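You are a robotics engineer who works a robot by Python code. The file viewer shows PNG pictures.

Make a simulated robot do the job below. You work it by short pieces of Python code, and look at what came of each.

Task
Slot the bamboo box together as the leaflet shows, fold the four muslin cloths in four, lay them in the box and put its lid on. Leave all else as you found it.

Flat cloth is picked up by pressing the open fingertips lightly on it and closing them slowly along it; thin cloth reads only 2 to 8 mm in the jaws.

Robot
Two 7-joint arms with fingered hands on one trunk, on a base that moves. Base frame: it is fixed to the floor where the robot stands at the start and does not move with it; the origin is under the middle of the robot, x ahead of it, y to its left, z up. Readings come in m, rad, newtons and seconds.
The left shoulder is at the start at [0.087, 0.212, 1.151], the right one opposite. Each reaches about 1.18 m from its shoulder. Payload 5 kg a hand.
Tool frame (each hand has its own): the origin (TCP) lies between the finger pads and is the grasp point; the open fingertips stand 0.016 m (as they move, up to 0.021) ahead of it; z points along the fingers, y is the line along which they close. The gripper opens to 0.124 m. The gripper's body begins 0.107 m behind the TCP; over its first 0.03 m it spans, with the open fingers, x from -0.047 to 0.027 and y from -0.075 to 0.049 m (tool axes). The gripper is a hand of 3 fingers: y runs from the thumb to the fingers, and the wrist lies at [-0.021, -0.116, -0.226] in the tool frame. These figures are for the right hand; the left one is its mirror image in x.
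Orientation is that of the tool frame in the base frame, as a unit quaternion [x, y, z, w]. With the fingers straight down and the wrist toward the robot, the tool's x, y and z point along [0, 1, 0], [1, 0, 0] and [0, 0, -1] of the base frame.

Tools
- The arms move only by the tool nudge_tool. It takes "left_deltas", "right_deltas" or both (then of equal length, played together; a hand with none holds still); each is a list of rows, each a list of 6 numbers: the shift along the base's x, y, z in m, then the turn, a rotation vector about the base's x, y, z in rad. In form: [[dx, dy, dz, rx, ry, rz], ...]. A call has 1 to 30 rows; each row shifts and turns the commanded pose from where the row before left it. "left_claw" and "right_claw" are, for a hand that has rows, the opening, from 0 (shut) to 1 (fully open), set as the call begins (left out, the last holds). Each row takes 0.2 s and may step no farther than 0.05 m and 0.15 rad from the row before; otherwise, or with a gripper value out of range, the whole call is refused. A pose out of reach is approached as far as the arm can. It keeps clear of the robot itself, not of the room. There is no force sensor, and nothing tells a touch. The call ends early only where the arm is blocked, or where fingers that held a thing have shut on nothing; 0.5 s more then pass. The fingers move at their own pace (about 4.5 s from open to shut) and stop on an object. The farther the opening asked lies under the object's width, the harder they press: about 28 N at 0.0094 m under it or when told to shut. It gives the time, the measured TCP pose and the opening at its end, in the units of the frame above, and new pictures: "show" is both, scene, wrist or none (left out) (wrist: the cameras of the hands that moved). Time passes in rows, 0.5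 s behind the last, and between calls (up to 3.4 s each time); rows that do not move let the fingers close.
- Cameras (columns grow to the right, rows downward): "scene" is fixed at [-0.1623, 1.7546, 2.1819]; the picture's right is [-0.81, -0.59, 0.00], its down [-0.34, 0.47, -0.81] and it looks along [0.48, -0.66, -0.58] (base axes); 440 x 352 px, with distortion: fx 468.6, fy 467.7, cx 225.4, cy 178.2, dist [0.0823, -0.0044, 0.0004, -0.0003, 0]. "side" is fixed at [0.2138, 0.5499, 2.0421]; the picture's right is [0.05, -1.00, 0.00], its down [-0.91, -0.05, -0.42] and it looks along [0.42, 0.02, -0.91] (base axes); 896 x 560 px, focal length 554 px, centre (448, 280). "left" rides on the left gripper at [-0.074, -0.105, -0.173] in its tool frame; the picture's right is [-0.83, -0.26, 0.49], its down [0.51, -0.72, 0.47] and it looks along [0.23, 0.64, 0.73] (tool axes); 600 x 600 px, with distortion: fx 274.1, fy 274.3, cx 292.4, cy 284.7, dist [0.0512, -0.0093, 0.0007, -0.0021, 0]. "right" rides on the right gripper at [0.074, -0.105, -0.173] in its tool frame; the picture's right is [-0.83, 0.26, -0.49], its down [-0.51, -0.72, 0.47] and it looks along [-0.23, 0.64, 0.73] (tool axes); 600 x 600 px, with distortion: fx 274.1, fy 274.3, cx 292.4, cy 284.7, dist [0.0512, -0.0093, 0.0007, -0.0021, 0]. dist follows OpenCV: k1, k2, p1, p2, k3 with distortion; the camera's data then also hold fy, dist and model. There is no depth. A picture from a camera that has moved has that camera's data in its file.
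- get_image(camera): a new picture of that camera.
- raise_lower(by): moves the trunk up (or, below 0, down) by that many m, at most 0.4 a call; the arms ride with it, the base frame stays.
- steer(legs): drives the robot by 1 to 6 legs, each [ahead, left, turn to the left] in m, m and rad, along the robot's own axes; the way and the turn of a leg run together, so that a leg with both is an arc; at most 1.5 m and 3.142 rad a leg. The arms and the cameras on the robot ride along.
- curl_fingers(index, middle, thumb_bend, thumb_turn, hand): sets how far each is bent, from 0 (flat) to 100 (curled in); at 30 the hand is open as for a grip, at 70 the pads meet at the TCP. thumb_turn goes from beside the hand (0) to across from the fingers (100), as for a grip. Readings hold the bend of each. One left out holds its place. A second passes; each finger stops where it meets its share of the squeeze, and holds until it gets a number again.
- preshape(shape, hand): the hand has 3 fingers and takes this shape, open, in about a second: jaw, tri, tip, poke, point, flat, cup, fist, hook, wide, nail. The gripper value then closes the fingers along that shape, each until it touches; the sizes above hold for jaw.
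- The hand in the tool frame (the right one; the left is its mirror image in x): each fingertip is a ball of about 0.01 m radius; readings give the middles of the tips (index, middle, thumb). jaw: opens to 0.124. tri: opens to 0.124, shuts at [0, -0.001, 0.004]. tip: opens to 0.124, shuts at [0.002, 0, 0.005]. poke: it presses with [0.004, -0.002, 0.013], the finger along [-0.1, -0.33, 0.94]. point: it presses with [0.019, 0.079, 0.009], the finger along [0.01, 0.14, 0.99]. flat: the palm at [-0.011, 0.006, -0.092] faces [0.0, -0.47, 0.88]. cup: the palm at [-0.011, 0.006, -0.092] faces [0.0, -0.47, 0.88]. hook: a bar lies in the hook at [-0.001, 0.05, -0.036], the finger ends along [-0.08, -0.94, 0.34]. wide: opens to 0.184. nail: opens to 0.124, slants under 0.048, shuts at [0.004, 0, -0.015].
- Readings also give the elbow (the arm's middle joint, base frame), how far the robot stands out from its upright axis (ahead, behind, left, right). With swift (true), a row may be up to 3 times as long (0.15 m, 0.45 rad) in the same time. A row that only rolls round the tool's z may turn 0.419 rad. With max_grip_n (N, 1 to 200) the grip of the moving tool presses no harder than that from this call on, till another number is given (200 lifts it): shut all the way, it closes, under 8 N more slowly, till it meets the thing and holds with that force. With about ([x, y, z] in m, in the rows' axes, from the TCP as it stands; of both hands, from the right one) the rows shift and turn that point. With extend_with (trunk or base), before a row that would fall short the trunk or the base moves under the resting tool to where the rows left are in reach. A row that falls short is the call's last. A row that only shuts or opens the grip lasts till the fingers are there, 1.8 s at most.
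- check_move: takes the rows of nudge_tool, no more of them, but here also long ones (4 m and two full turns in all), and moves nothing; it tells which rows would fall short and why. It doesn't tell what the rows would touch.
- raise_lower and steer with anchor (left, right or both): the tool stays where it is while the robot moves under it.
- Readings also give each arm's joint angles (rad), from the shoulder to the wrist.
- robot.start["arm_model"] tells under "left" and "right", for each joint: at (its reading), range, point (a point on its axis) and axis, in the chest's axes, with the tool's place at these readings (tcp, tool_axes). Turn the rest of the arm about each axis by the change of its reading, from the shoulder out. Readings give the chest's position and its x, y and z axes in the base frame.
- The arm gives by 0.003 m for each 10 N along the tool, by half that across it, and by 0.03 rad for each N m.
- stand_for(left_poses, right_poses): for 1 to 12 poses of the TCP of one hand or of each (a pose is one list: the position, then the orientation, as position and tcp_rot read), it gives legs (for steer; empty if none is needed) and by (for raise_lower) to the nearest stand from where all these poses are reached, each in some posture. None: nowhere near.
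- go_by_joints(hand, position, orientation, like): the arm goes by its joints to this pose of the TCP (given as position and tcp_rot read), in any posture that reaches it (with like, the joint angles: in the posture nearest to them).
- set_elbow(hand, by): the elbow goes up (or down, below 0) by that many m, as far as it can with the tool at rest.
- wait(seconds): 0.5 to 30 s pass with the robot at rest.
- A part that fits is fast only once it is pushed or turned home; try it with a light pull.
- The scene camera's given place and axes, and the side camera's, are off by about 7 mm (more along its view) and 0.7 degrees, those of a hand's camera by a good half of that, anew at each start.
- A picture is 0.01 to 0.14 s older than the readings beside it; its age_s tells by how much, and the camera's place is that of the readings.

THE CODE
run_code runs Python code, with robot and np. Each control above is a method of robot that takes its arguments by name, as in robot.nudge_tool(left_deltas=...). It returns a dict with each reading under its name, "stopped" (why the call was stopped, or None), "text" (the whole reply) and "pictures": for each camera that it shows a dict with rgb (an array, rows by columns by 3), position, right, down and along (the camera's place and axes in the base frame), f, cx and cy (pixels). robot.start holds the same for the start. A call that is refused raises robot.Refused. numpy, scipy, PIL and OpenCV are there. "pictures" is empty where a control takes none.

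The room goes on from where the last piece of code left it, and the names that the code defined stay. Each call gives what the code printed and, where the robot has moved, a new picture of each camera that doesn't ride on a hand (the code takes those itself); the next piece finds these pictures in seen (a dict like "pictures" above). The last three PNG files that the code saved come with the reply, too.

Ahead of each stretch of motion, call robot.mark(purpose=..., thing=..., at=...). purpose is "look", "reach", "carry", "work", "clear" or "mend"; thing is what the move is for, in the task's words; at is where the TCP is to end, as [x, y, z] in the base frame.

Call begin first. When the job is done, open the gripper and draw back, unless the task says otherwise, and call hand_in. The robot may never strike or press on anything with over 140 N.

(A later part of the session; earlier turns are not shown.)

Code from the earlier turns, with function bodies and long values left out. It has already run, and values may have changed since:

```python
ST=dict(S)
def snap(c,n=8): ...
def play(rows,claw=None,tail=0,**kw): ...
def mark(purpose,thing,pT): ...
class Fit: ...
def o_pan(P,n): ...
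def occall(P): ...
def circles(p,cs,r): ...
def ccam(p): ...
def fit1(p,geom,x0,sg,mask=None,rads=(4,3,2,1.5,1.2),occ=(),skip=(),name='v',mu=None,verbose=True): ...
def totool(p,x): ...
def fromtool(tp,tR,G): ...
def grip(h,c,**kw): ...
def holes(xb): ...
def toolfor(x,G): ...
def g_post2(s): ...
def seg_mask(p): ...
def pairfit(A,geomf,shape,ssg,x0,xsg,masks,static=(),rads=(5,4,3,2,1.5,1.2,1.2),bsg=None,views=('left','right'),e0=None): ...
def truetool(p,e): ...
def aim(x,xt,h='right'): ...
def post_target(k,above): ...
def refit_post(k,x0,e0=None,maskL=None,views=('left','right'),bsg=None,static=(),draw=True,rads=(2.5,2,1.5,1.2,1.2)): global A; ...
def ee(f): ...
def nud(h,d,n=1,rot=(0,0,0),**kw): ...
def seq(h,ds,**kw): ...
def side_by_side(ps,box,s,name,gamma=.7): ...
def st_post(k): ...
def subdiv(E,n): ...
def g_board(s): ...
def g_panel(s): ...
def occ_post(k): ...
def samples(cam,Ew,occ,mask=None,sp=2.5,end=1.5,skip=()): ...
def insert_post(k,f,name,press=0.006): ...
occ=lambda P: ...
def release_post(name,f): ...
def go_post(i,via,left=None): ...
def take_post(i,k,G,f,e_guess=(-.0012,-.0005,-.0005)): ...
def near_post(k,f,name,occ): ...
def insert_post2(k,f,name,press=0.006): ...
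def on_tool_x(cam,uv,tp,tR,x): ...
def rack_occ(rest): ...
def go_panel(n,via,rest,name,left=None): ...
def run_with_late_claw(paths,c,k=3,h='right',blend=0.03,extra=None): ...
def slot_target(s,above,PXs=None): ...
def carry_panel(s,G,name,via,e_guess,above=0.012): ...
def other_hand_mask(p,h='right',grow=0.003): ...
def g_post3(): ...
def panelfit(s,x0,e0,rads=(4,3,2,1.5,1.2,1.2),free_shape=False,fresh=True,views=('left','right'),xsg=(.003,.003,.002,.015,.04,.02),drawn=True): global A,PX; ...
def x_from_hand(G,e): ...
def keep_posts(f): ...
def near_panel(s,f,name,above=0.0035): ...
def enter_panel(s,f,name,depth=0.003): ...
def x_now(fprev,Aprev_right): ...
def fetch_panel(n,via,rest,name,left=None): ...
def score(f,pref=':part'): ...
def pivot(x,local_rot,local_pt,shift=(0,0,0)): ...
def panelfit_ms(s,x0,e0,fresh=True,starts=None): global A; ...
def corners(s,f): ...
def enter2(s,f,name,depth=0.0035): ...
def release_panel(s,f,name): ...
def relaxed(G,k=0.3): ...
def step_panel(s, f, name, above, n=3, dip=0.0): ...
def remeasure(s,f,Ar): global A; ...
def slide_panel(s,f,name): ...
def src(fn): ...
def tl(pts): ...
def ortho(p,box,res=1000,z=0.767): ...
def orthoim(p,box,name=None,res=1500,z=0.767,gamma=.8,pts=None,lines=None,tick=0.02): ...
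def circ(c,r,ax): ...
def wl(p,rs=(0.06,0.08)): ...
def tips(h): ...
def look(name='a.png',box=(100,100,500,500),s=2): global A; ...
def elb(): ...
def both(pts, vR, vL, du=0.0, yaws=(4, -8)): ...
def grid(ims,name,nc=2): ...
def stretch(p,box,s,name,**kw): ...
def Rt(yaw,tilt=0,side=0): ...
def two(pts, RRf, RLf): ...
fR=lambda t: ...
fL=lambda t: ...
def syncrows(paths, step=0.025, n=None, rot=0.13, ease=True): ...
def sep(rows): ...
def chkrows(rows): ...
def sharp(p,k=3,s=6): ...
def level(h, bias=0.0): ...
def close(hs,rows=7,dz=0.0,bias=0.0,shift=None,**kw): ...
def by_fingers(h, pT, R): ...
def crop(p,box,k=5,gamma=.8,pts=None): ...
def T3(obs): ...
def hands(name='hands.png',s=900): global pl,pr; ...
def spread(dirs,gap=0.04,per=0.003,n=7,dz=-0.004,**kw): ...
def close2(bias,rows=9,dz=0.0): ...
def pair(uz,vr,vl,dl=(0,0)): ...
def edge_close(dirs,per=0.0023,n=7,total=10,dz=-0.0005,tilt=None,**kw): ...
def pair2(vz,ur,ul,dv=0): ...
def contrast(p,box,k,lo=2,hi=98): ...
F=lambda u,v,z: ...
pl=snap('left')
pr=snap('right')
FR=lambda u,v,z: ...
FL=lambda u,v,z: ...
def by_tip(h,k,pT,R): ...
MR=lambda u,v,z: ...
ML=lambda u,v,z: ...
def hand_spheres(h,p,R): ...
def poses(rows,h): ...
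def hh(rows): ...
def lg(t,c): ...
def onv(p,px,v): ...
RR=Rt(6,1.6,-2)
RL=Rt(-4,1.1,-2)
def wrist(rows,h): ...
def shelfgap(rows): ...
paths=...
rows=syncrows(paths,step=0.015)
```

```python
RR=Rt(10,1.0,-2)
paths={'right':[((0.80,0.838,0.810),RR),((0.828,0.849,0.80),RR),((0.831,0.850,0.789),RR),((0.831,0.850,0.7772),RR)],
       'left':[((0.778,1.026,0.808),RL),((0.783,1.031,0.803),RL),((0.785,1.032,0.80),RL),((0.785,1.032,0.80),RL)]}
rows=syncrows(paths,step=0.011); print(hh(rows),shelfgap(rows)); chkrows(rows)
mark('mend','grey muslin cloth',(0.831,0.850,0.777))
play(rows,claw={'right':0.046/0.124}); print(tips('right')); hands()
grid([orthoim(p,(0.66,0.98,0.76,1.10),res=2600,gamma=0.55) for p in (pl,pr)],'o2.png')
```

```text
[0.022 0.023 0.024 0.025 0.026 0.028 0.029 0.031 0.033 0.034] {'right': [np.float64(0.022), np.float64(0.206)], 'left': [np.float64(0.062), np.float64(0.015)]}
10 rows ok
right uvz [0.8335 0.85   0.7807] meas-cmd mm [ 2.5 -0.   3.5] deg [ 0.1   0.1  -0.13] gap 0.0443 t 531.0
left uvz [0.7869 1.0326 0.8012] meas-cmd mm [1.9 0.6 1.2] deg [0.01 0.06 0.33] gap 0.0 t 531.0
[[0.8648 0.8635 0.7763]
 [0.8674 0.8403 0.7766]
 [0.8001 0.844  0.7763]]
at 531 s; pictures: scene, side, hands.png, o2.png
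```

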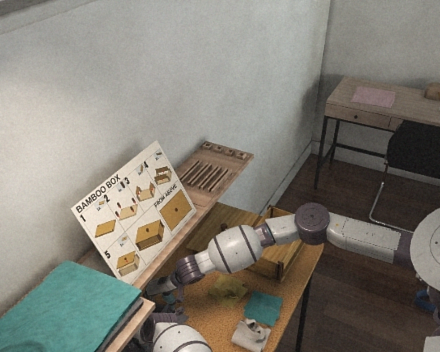

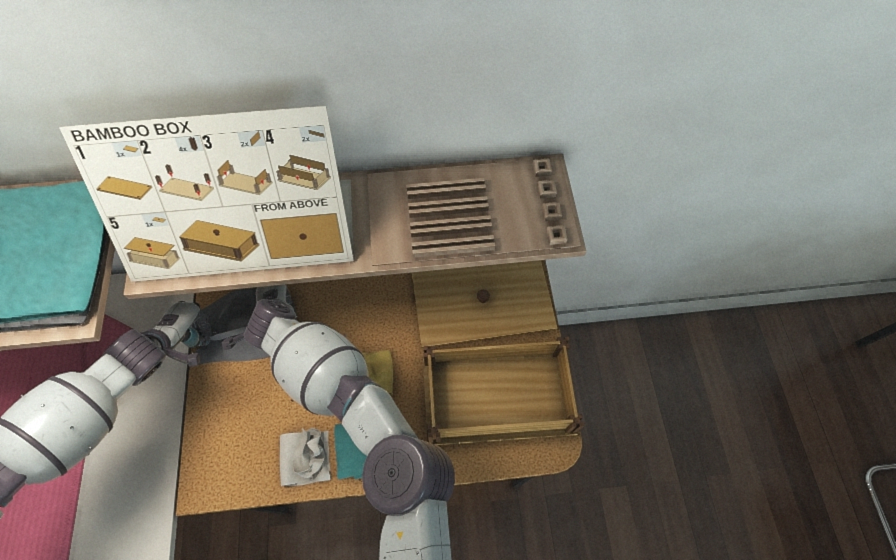

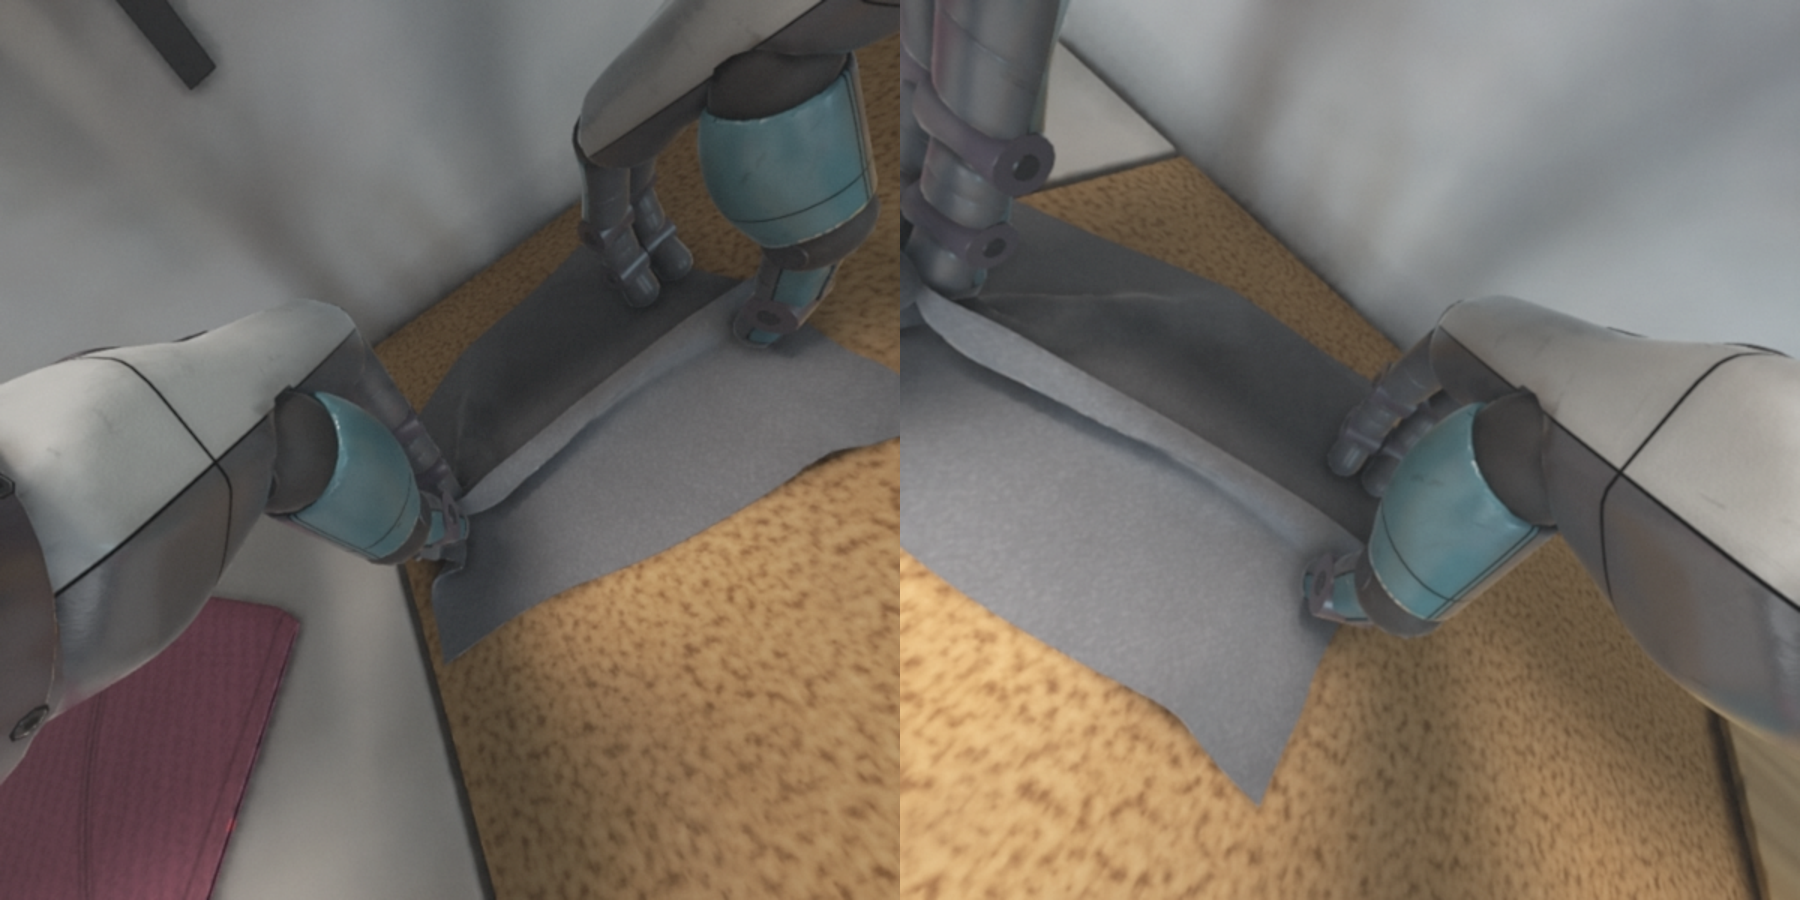

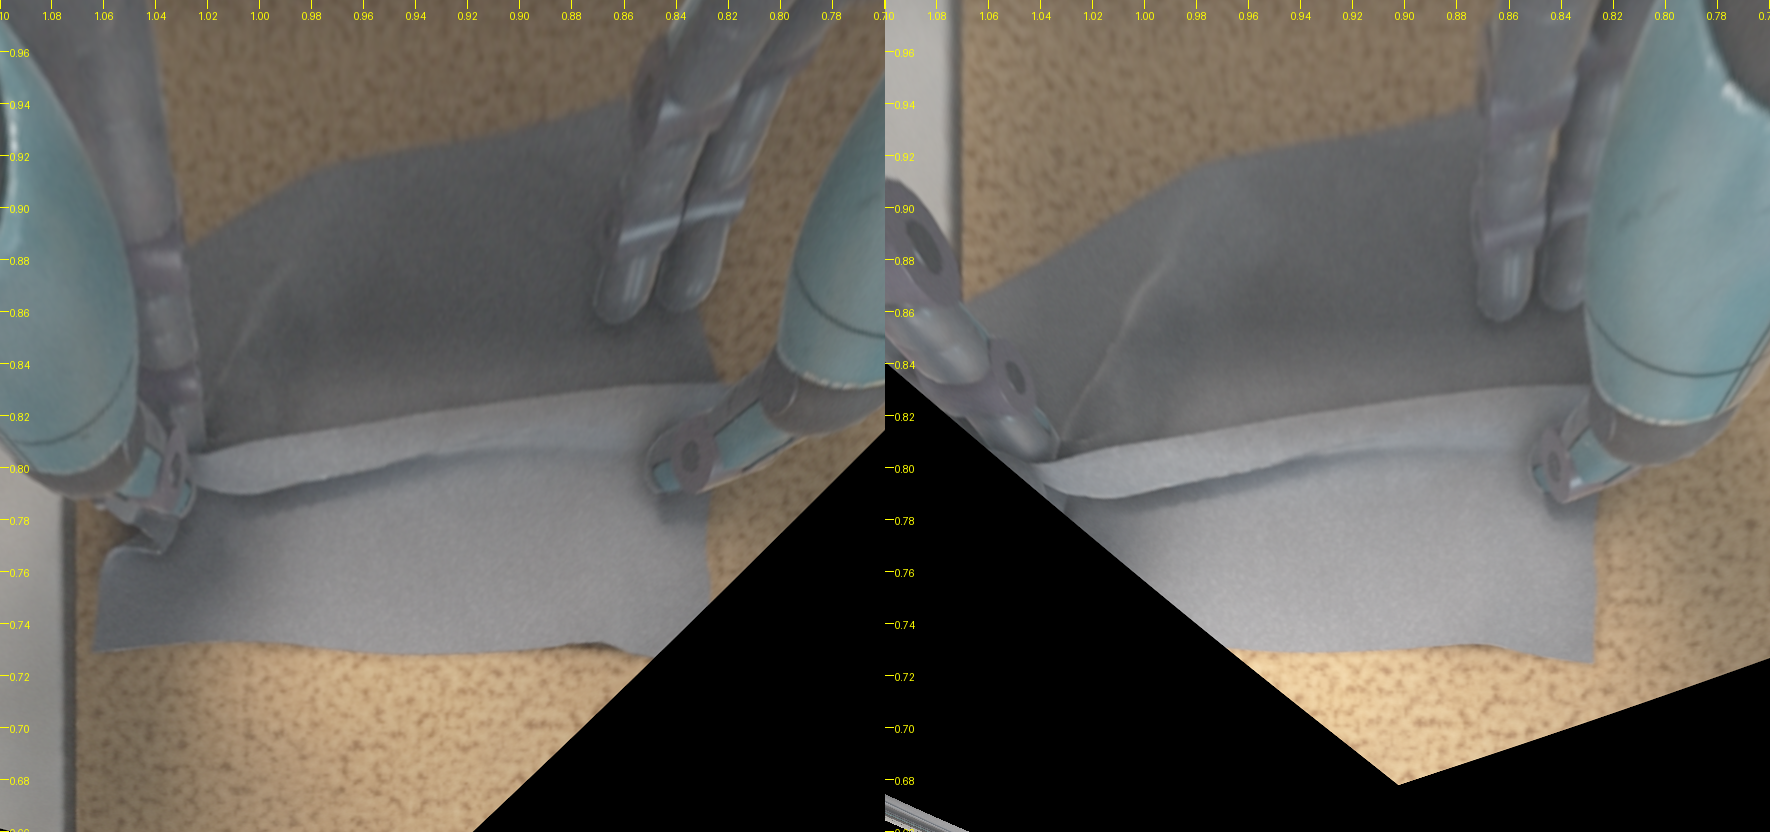

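```python
mark('work','grey muslin cloth',(0.76,0.822,0.82))
close2({'right':0.0003},rows=10,dz=0.0); print(ST['right_bend'])
RR=Rt(7,1,-2)
paths={'right':[((0.824,0.847,0.792),RR),((0.79,0.836,0.808),RR),((0.755,0.820,0.822),RR)],'left':[((0.785,1.032,0.80),RL),((0.778,1.026,0.807),RL),((0.755,1.012,0.820),RL)]}
rows=syncrows(paths,step=0.016); print(hh(rows),shelfgap(rows),sep(rows).round(3))
play(rows); hands()
```

```text
right uvz [0.8332 0.8507 0.7809] meas-cmd mm [2.2 0.7 3.7] deg [-0.07  0.1  -0.12] gap 0.0 t 533.4
right [[0.836, 0.8598, 0.7755], [0.8396, 0.8356, 0.7759], [0.8215, 0.8459, 0.7767]]
[70.0, 71.0, 70.0, 100.0]
[0.031 0.025 0.022 0.02  0.021 0.021 0.022 0.022] {'right': [np.float64(0.031), np.float64(0.204)], 'left': [np.float64(0.062), np.float64(0.015)]} [0.189 0.189 0.19  0.19  0.191 0.192 0.192 0.192]
right uvz [0.7566 0.8223 0.8224] meas-cmd mm [1.6 2.3 0.4] deg [0.3  0.05 0.08] gap 0.0 t 535.5
left uvz [0.7574 1.0105 0.8211] meas-cmd mm [ 2.4 -1.5  1.1] deg [-0.24  0.    0.17] gap 0.0 t 535.5
at 535 s; pictures: scene, side, hands.png
```

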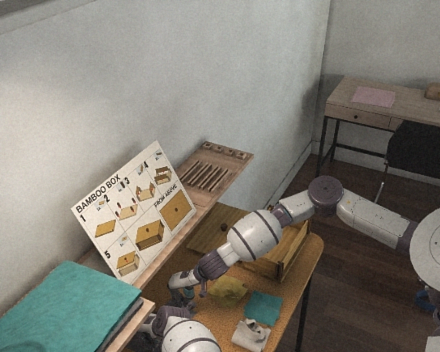

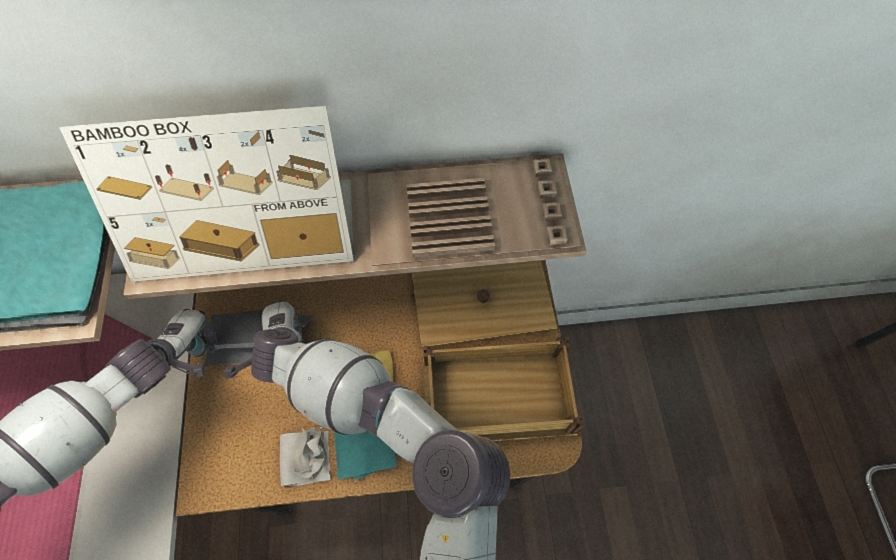

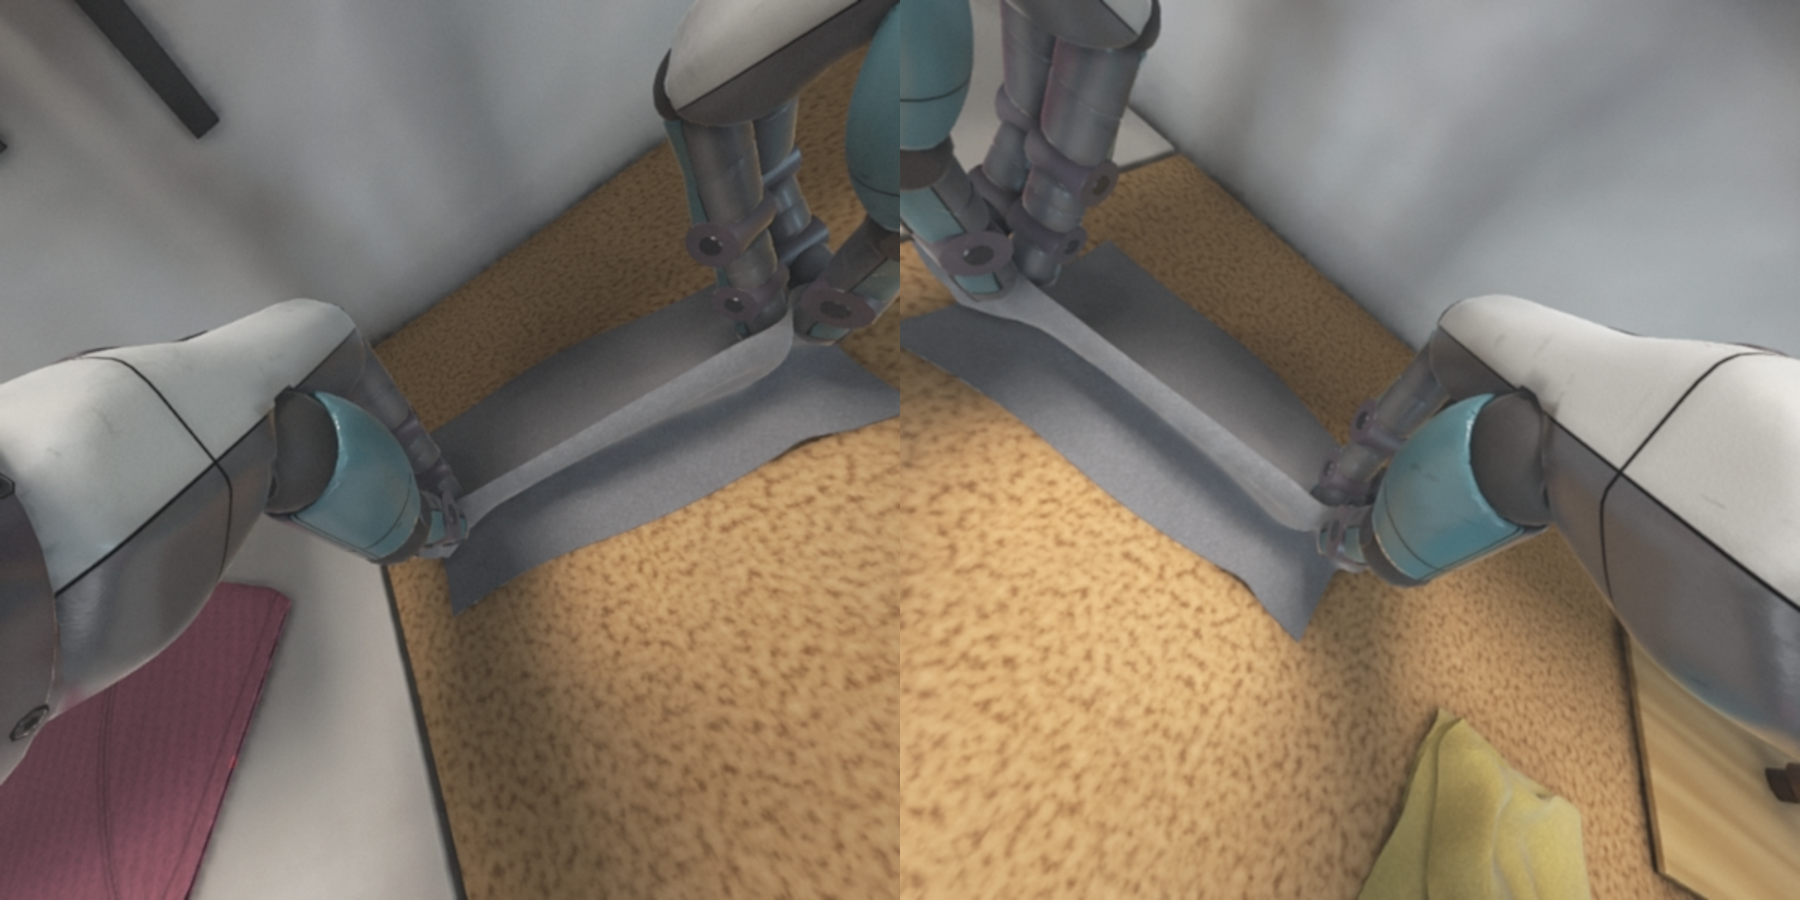

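```python
RR=Rt(8,1,-2); RL=Rt(-7,1,-2)
paths=pair([(0.725,0.850),(0.685,0.888),(0.625,0.902),(0.568,0.893)],[0.815,0.806,0.798,0.796],[1.003,0.993,0.985,0.983],dl=(0,-0.0015))
rows=syncrows(paths,step=0.022); print(hh(rows),shelfgap(rows),sep(rows).round(3)); chkrows(rows)
mark('work','grey muslin cloth',(0.568,0.796,0.893))
play(rows,tail=2); elb(); ps=snap('side'); pc=snap('scene',16); hands()
```

```text
[0.022 0.024 0.026 0.025 0.025 0.025 0.025 0.025 0.025 0.025 0.025 0.025] {'right': [np.float64(0.088), np.float64(0.227)], 'left': [np.float64(0.089), np.float64(0.017)]} [0.191 0.189 0.188 0.187 0.187 0.187 0.187 0.187 0.187 0.187 0.187 0.187]
12 rows ok
right uvz [0.5702 0.7971 0.8933] meas-cmd mm [2.2 1.1 0.3] deg [ 0.29  0.07 -0.03] gap 0.0 t 538.3
left uvz [0.5701 0.9821 0.8933] meas-cmd mm [ 2.1 -0.9  1.8] deg [-0.09 -0.33  0.09] gap 0.0 t 538.3
elbows [0.1955 1.3704 1.2198] [0.3289 0.3732 1.2812]
at 539 s; pictures: scene, side, hands.png
```

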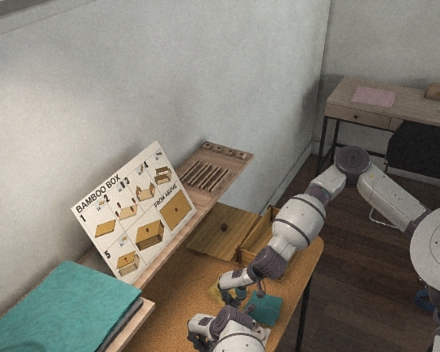

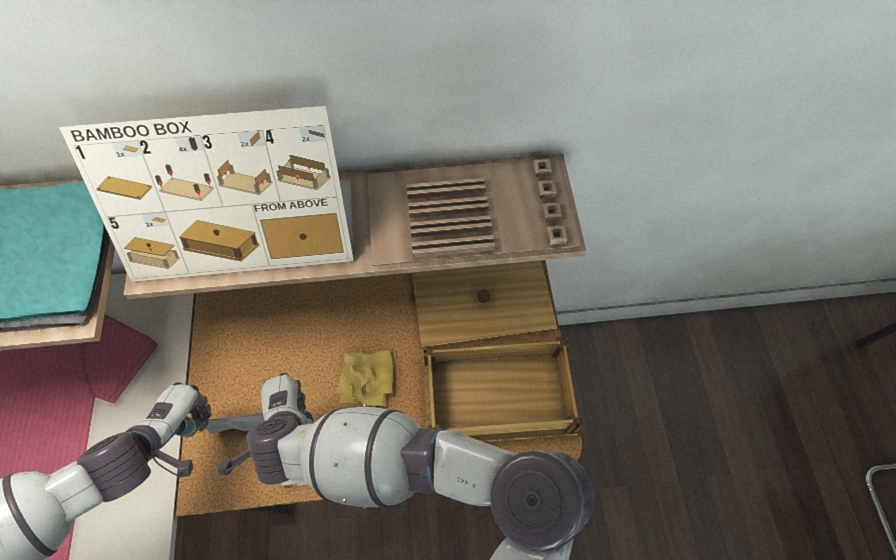

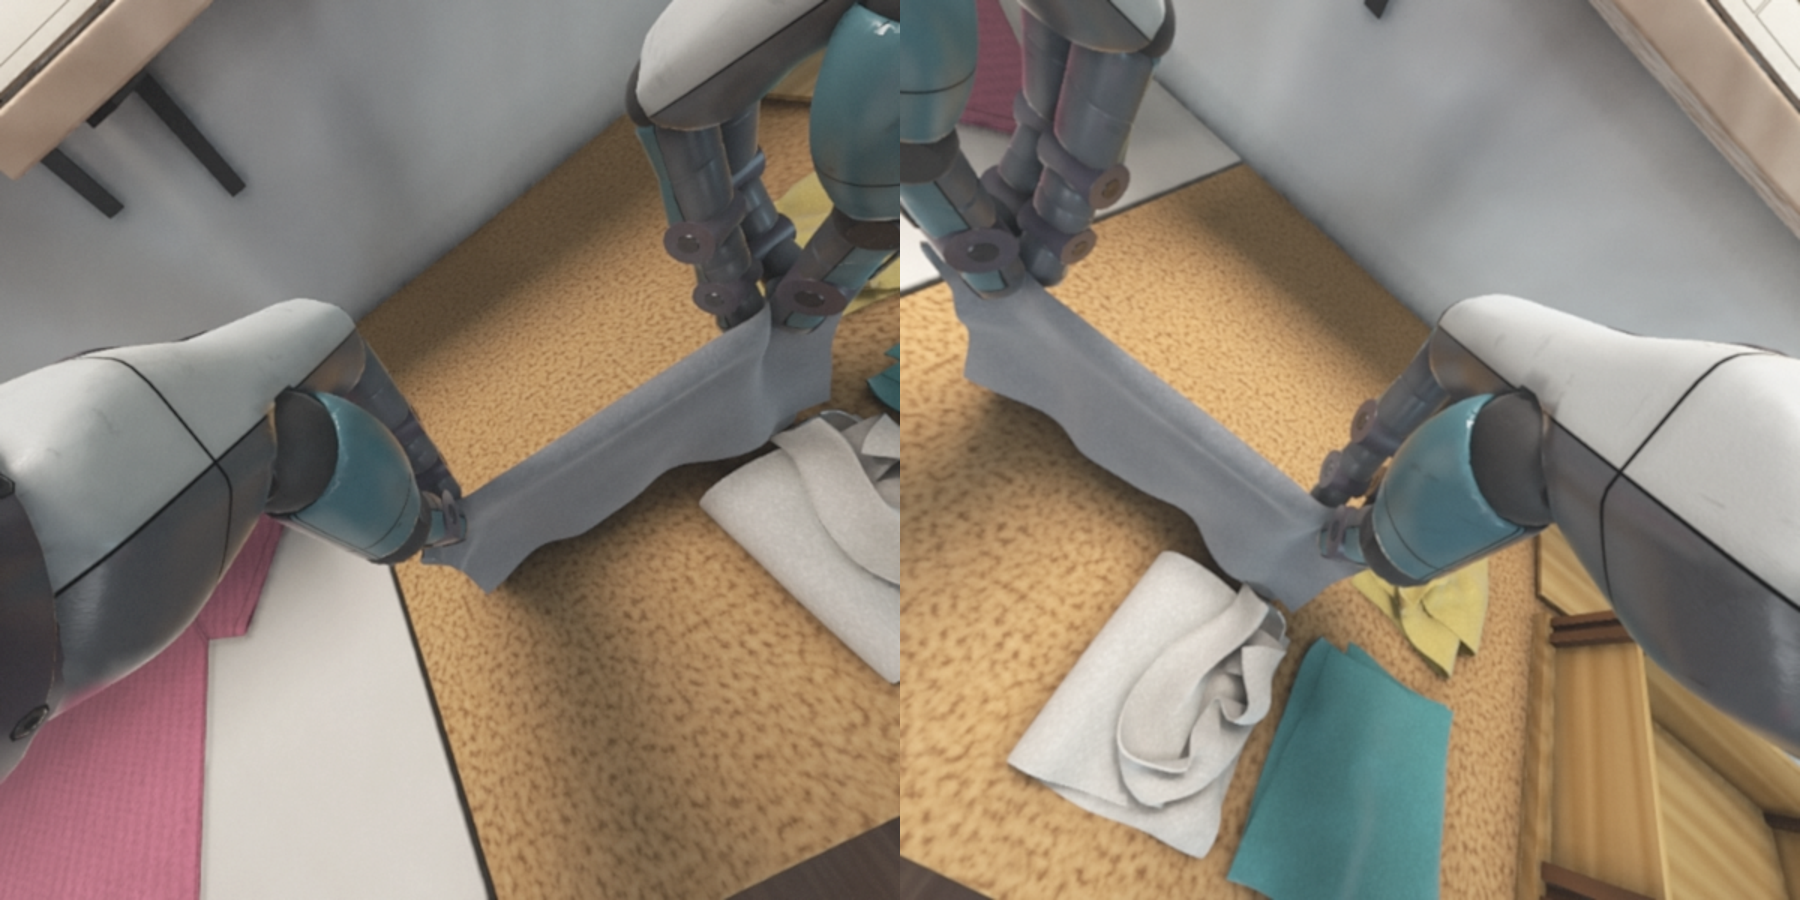

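```python
print('right corner',T3([(pl,(554,266)),(pr,(263,407))]))
print('left corner',T3([(pl,(326,394)),(pr,(44,250))]))
print('mid',T3([(pl,(447,311)),(pr,(194,340))]),T3([(pl,(358,363)),(pr,(103,279))]))
grid([crop(pl,(270,170,600,420),k=3,gamma=0.6),crop(pr,(0,170,330,420),k=3,gamma=0.6)],'c.png')
crop(pc,(170,270,270,352),k=8).save('d.png')
```

```text
right corner (array([0.5453, 0.7707, 0.8062]), [array([-1.5, -1.6]), array([-1.1,  1.5])])
left corner (array([0.5527, 0.9938, 0.8064]), [array([-0.3, -0.7]), array([-0.8,  0.6])])
mid (array([0.5575, 0.8584, 0.811 ]), [array([-1. , -1.5]), array([-1.3,  1.3])]) (array([0.5643, 0.9527, 0.7972]), [array([0., 0.]), array([ 0., -0.])])
at 539 s; pictures: c.png, d.png
```

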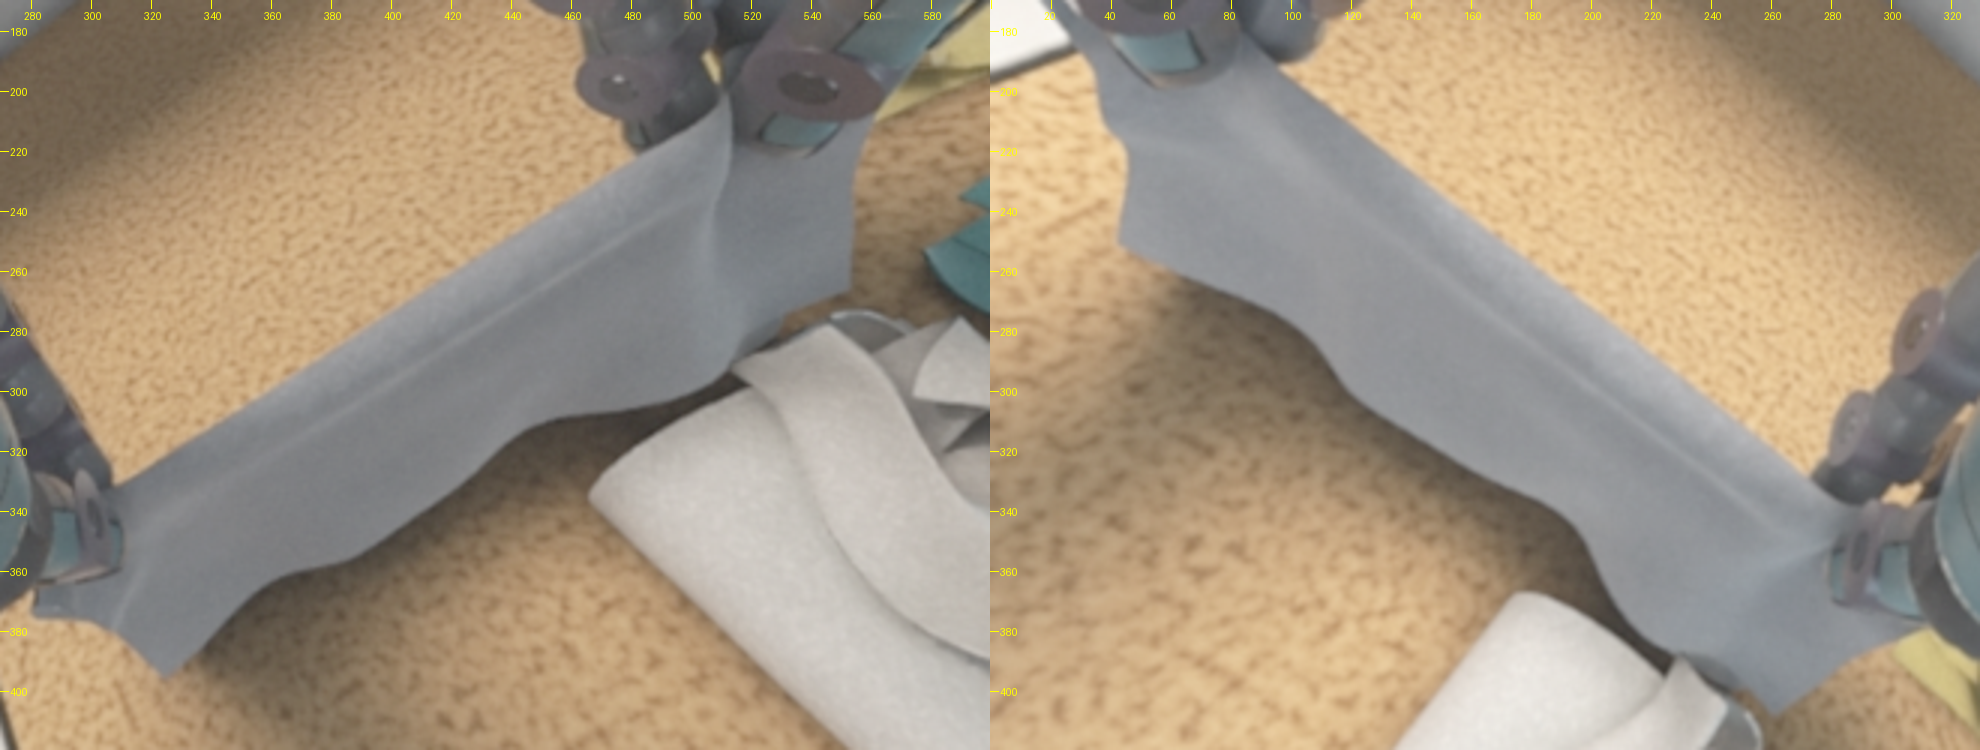

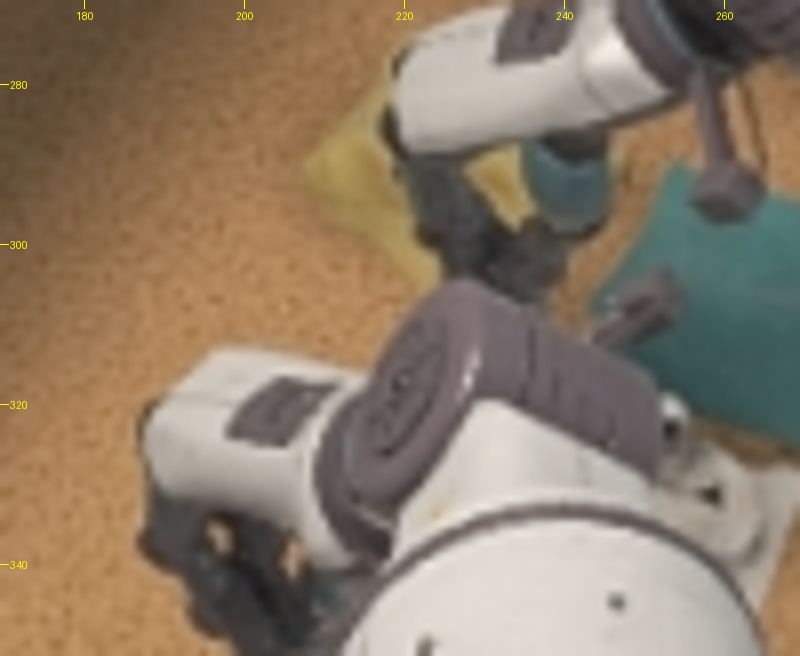

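```python
paths=pair([(0.584,0.876),(0.613,0.860),(0.649,0.838),(0.682,0.811),(0.703,0.791),(0.709,0.784)],0.796,0.983,dl=(0,-0.0015))
rows=syncrows(paths,step=0.015); print(hh(rows).min(),shelfgap(rows)); chkrows(rows)
mark('work','grey muslin cloth',(0.709,0.796,0.784))
play(rows); elb(); ps=snap('side'); hands()
grid([orthoim(p,(0.54,0.80,0.72,1.06),res=2600,gamma=0.55) for p in (pl,pr)],'o2.png')
```

```text
0.025 {'right': [np.float64(0.137), np.float64(0.269)], 'left': [np.float64(0.137), np.float64(0.077)]}
13 rows ok
right uvz [0.7109 0.7973 0.786 ] meas-cmd mm [1.9 1.3 2. ] deg [0.13 0.23 0.06] gap 0.0 t 541.6
left uvz [0.7113 0.9826 0.7837] meas-cmd mm [ 2.3 -0.4  1.2] deg [-0.23 -0.14  0.09] gap 0.0 t 541.6
elbows [0.2831 1.2923 1.1729] [0.368  0.4347 1.1951]
at 542 s; pictures: scene, side, hands.png, o2.png
```

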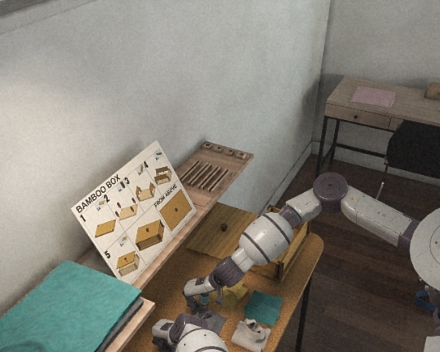

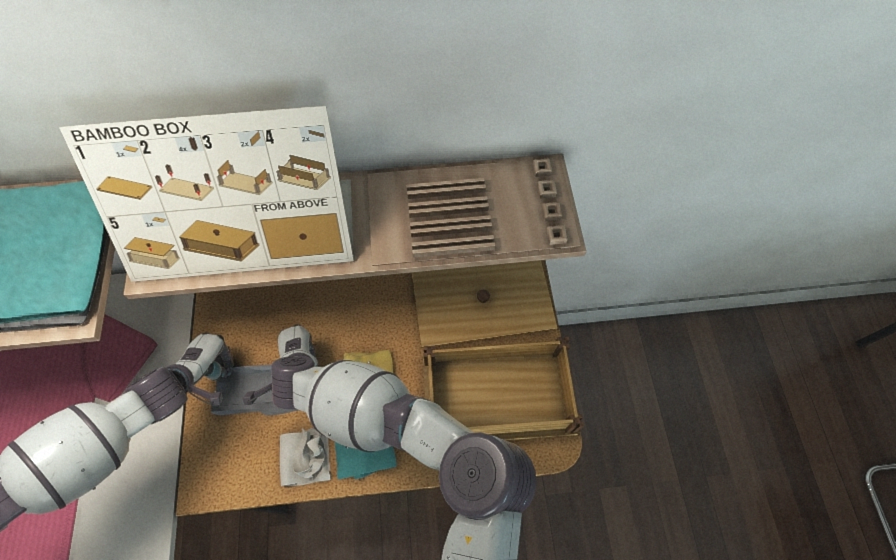

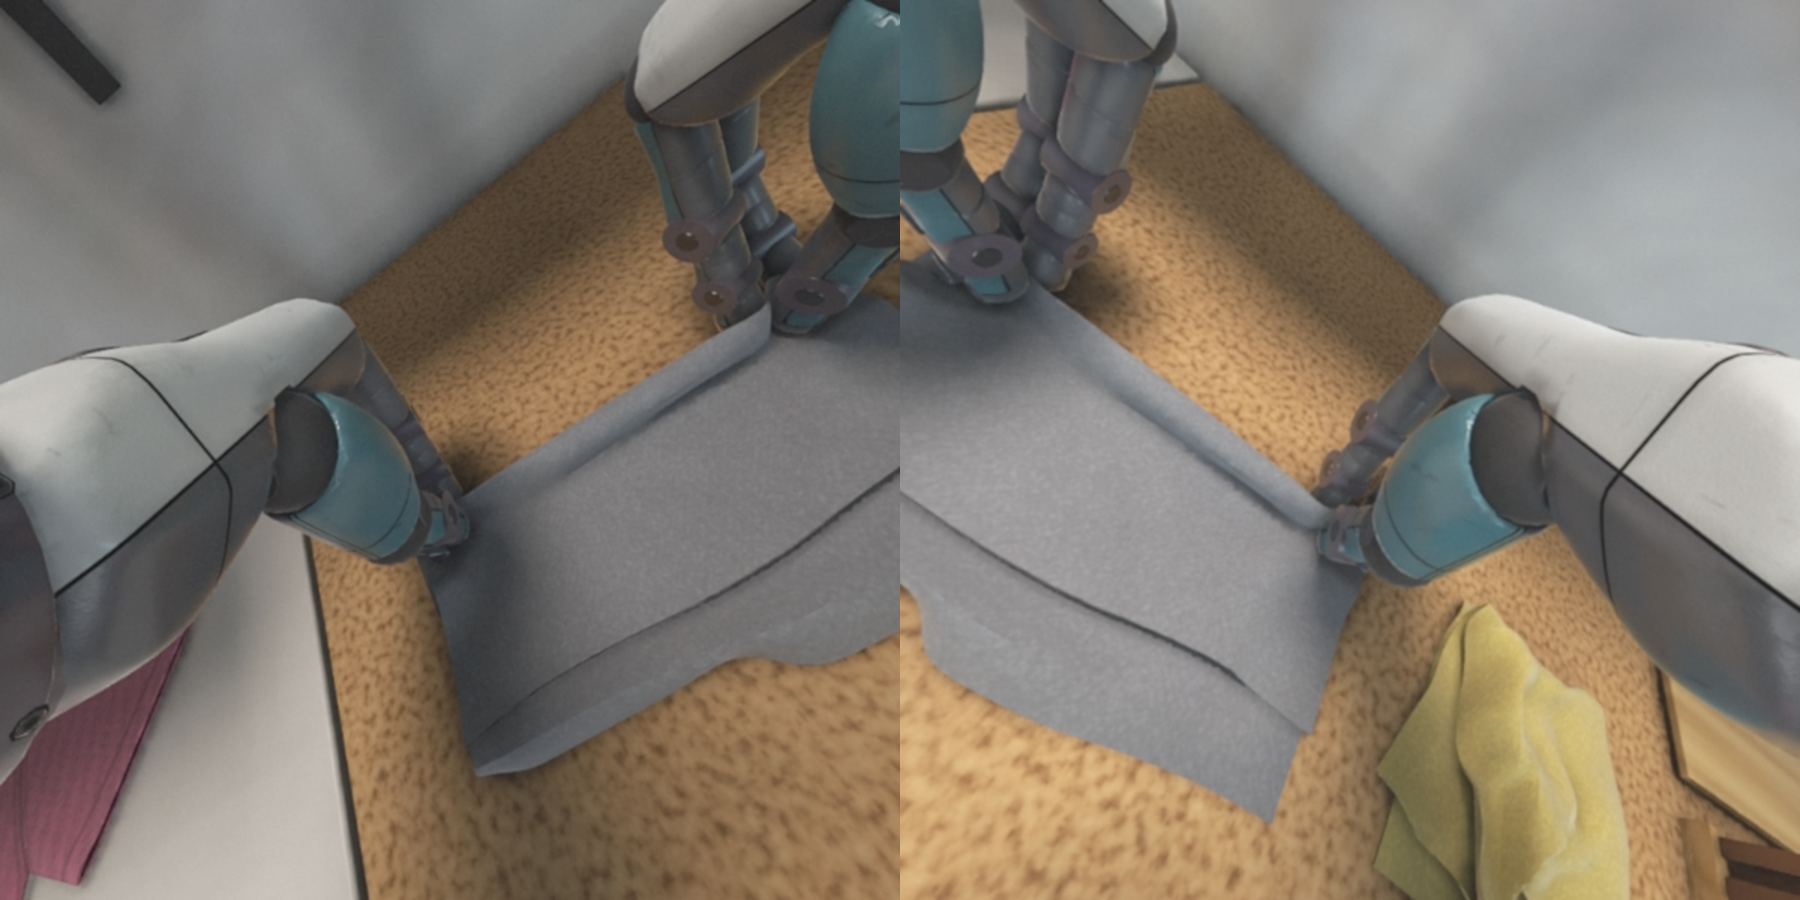

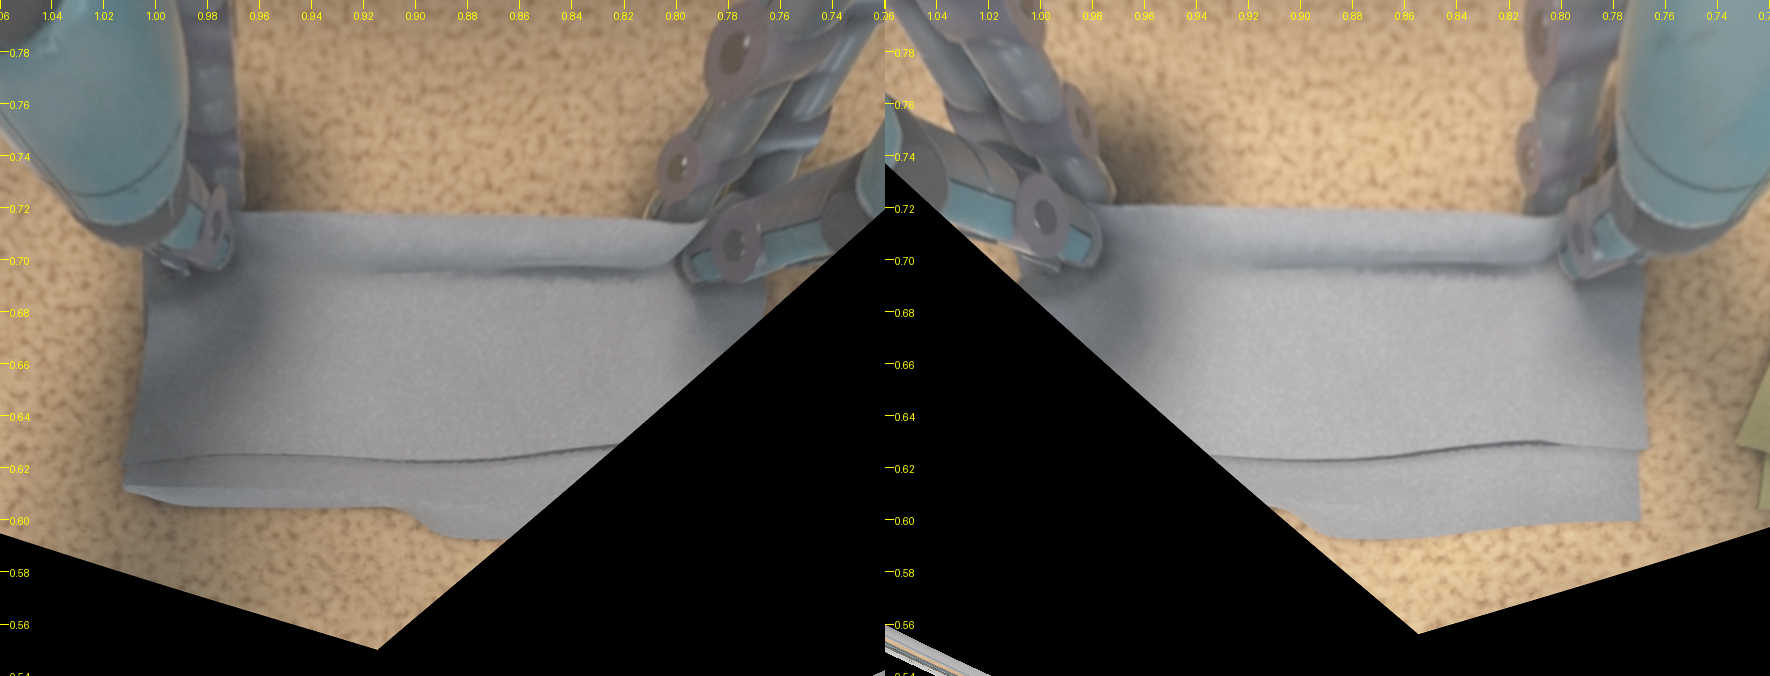

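```python
mark('work','grey muslin cloth',(0.722,0.796,0.784))
paths={'right':[((0.722,0.797,0.7845),RR)],'left':[((0.731,0.983,0.7835),RL)]}
rows=syncrows(paths,n=5); play(rows); hands()
grid([orthoim(p,(0.54,0.80,0.72,1.06),res=2600,gamma=0.55) for p in (pl,pr)],'o2.png')
```

```text
right uvz [0.7241 0.7975 0.7854] meas-cmd mm [2.1 0.5 0.9] deg [0.13 0.23 0.06] gap 0.0 t 543.1
left uvz [0.7336 0.982  0.7846] meas-cmd mm [ 2.6 -1.   1.1] deg [-0.14 -0.08  0.09] gap 0.0 t 543.1
at 543 s; pictures: scene, side, hands.png, o2.png
```

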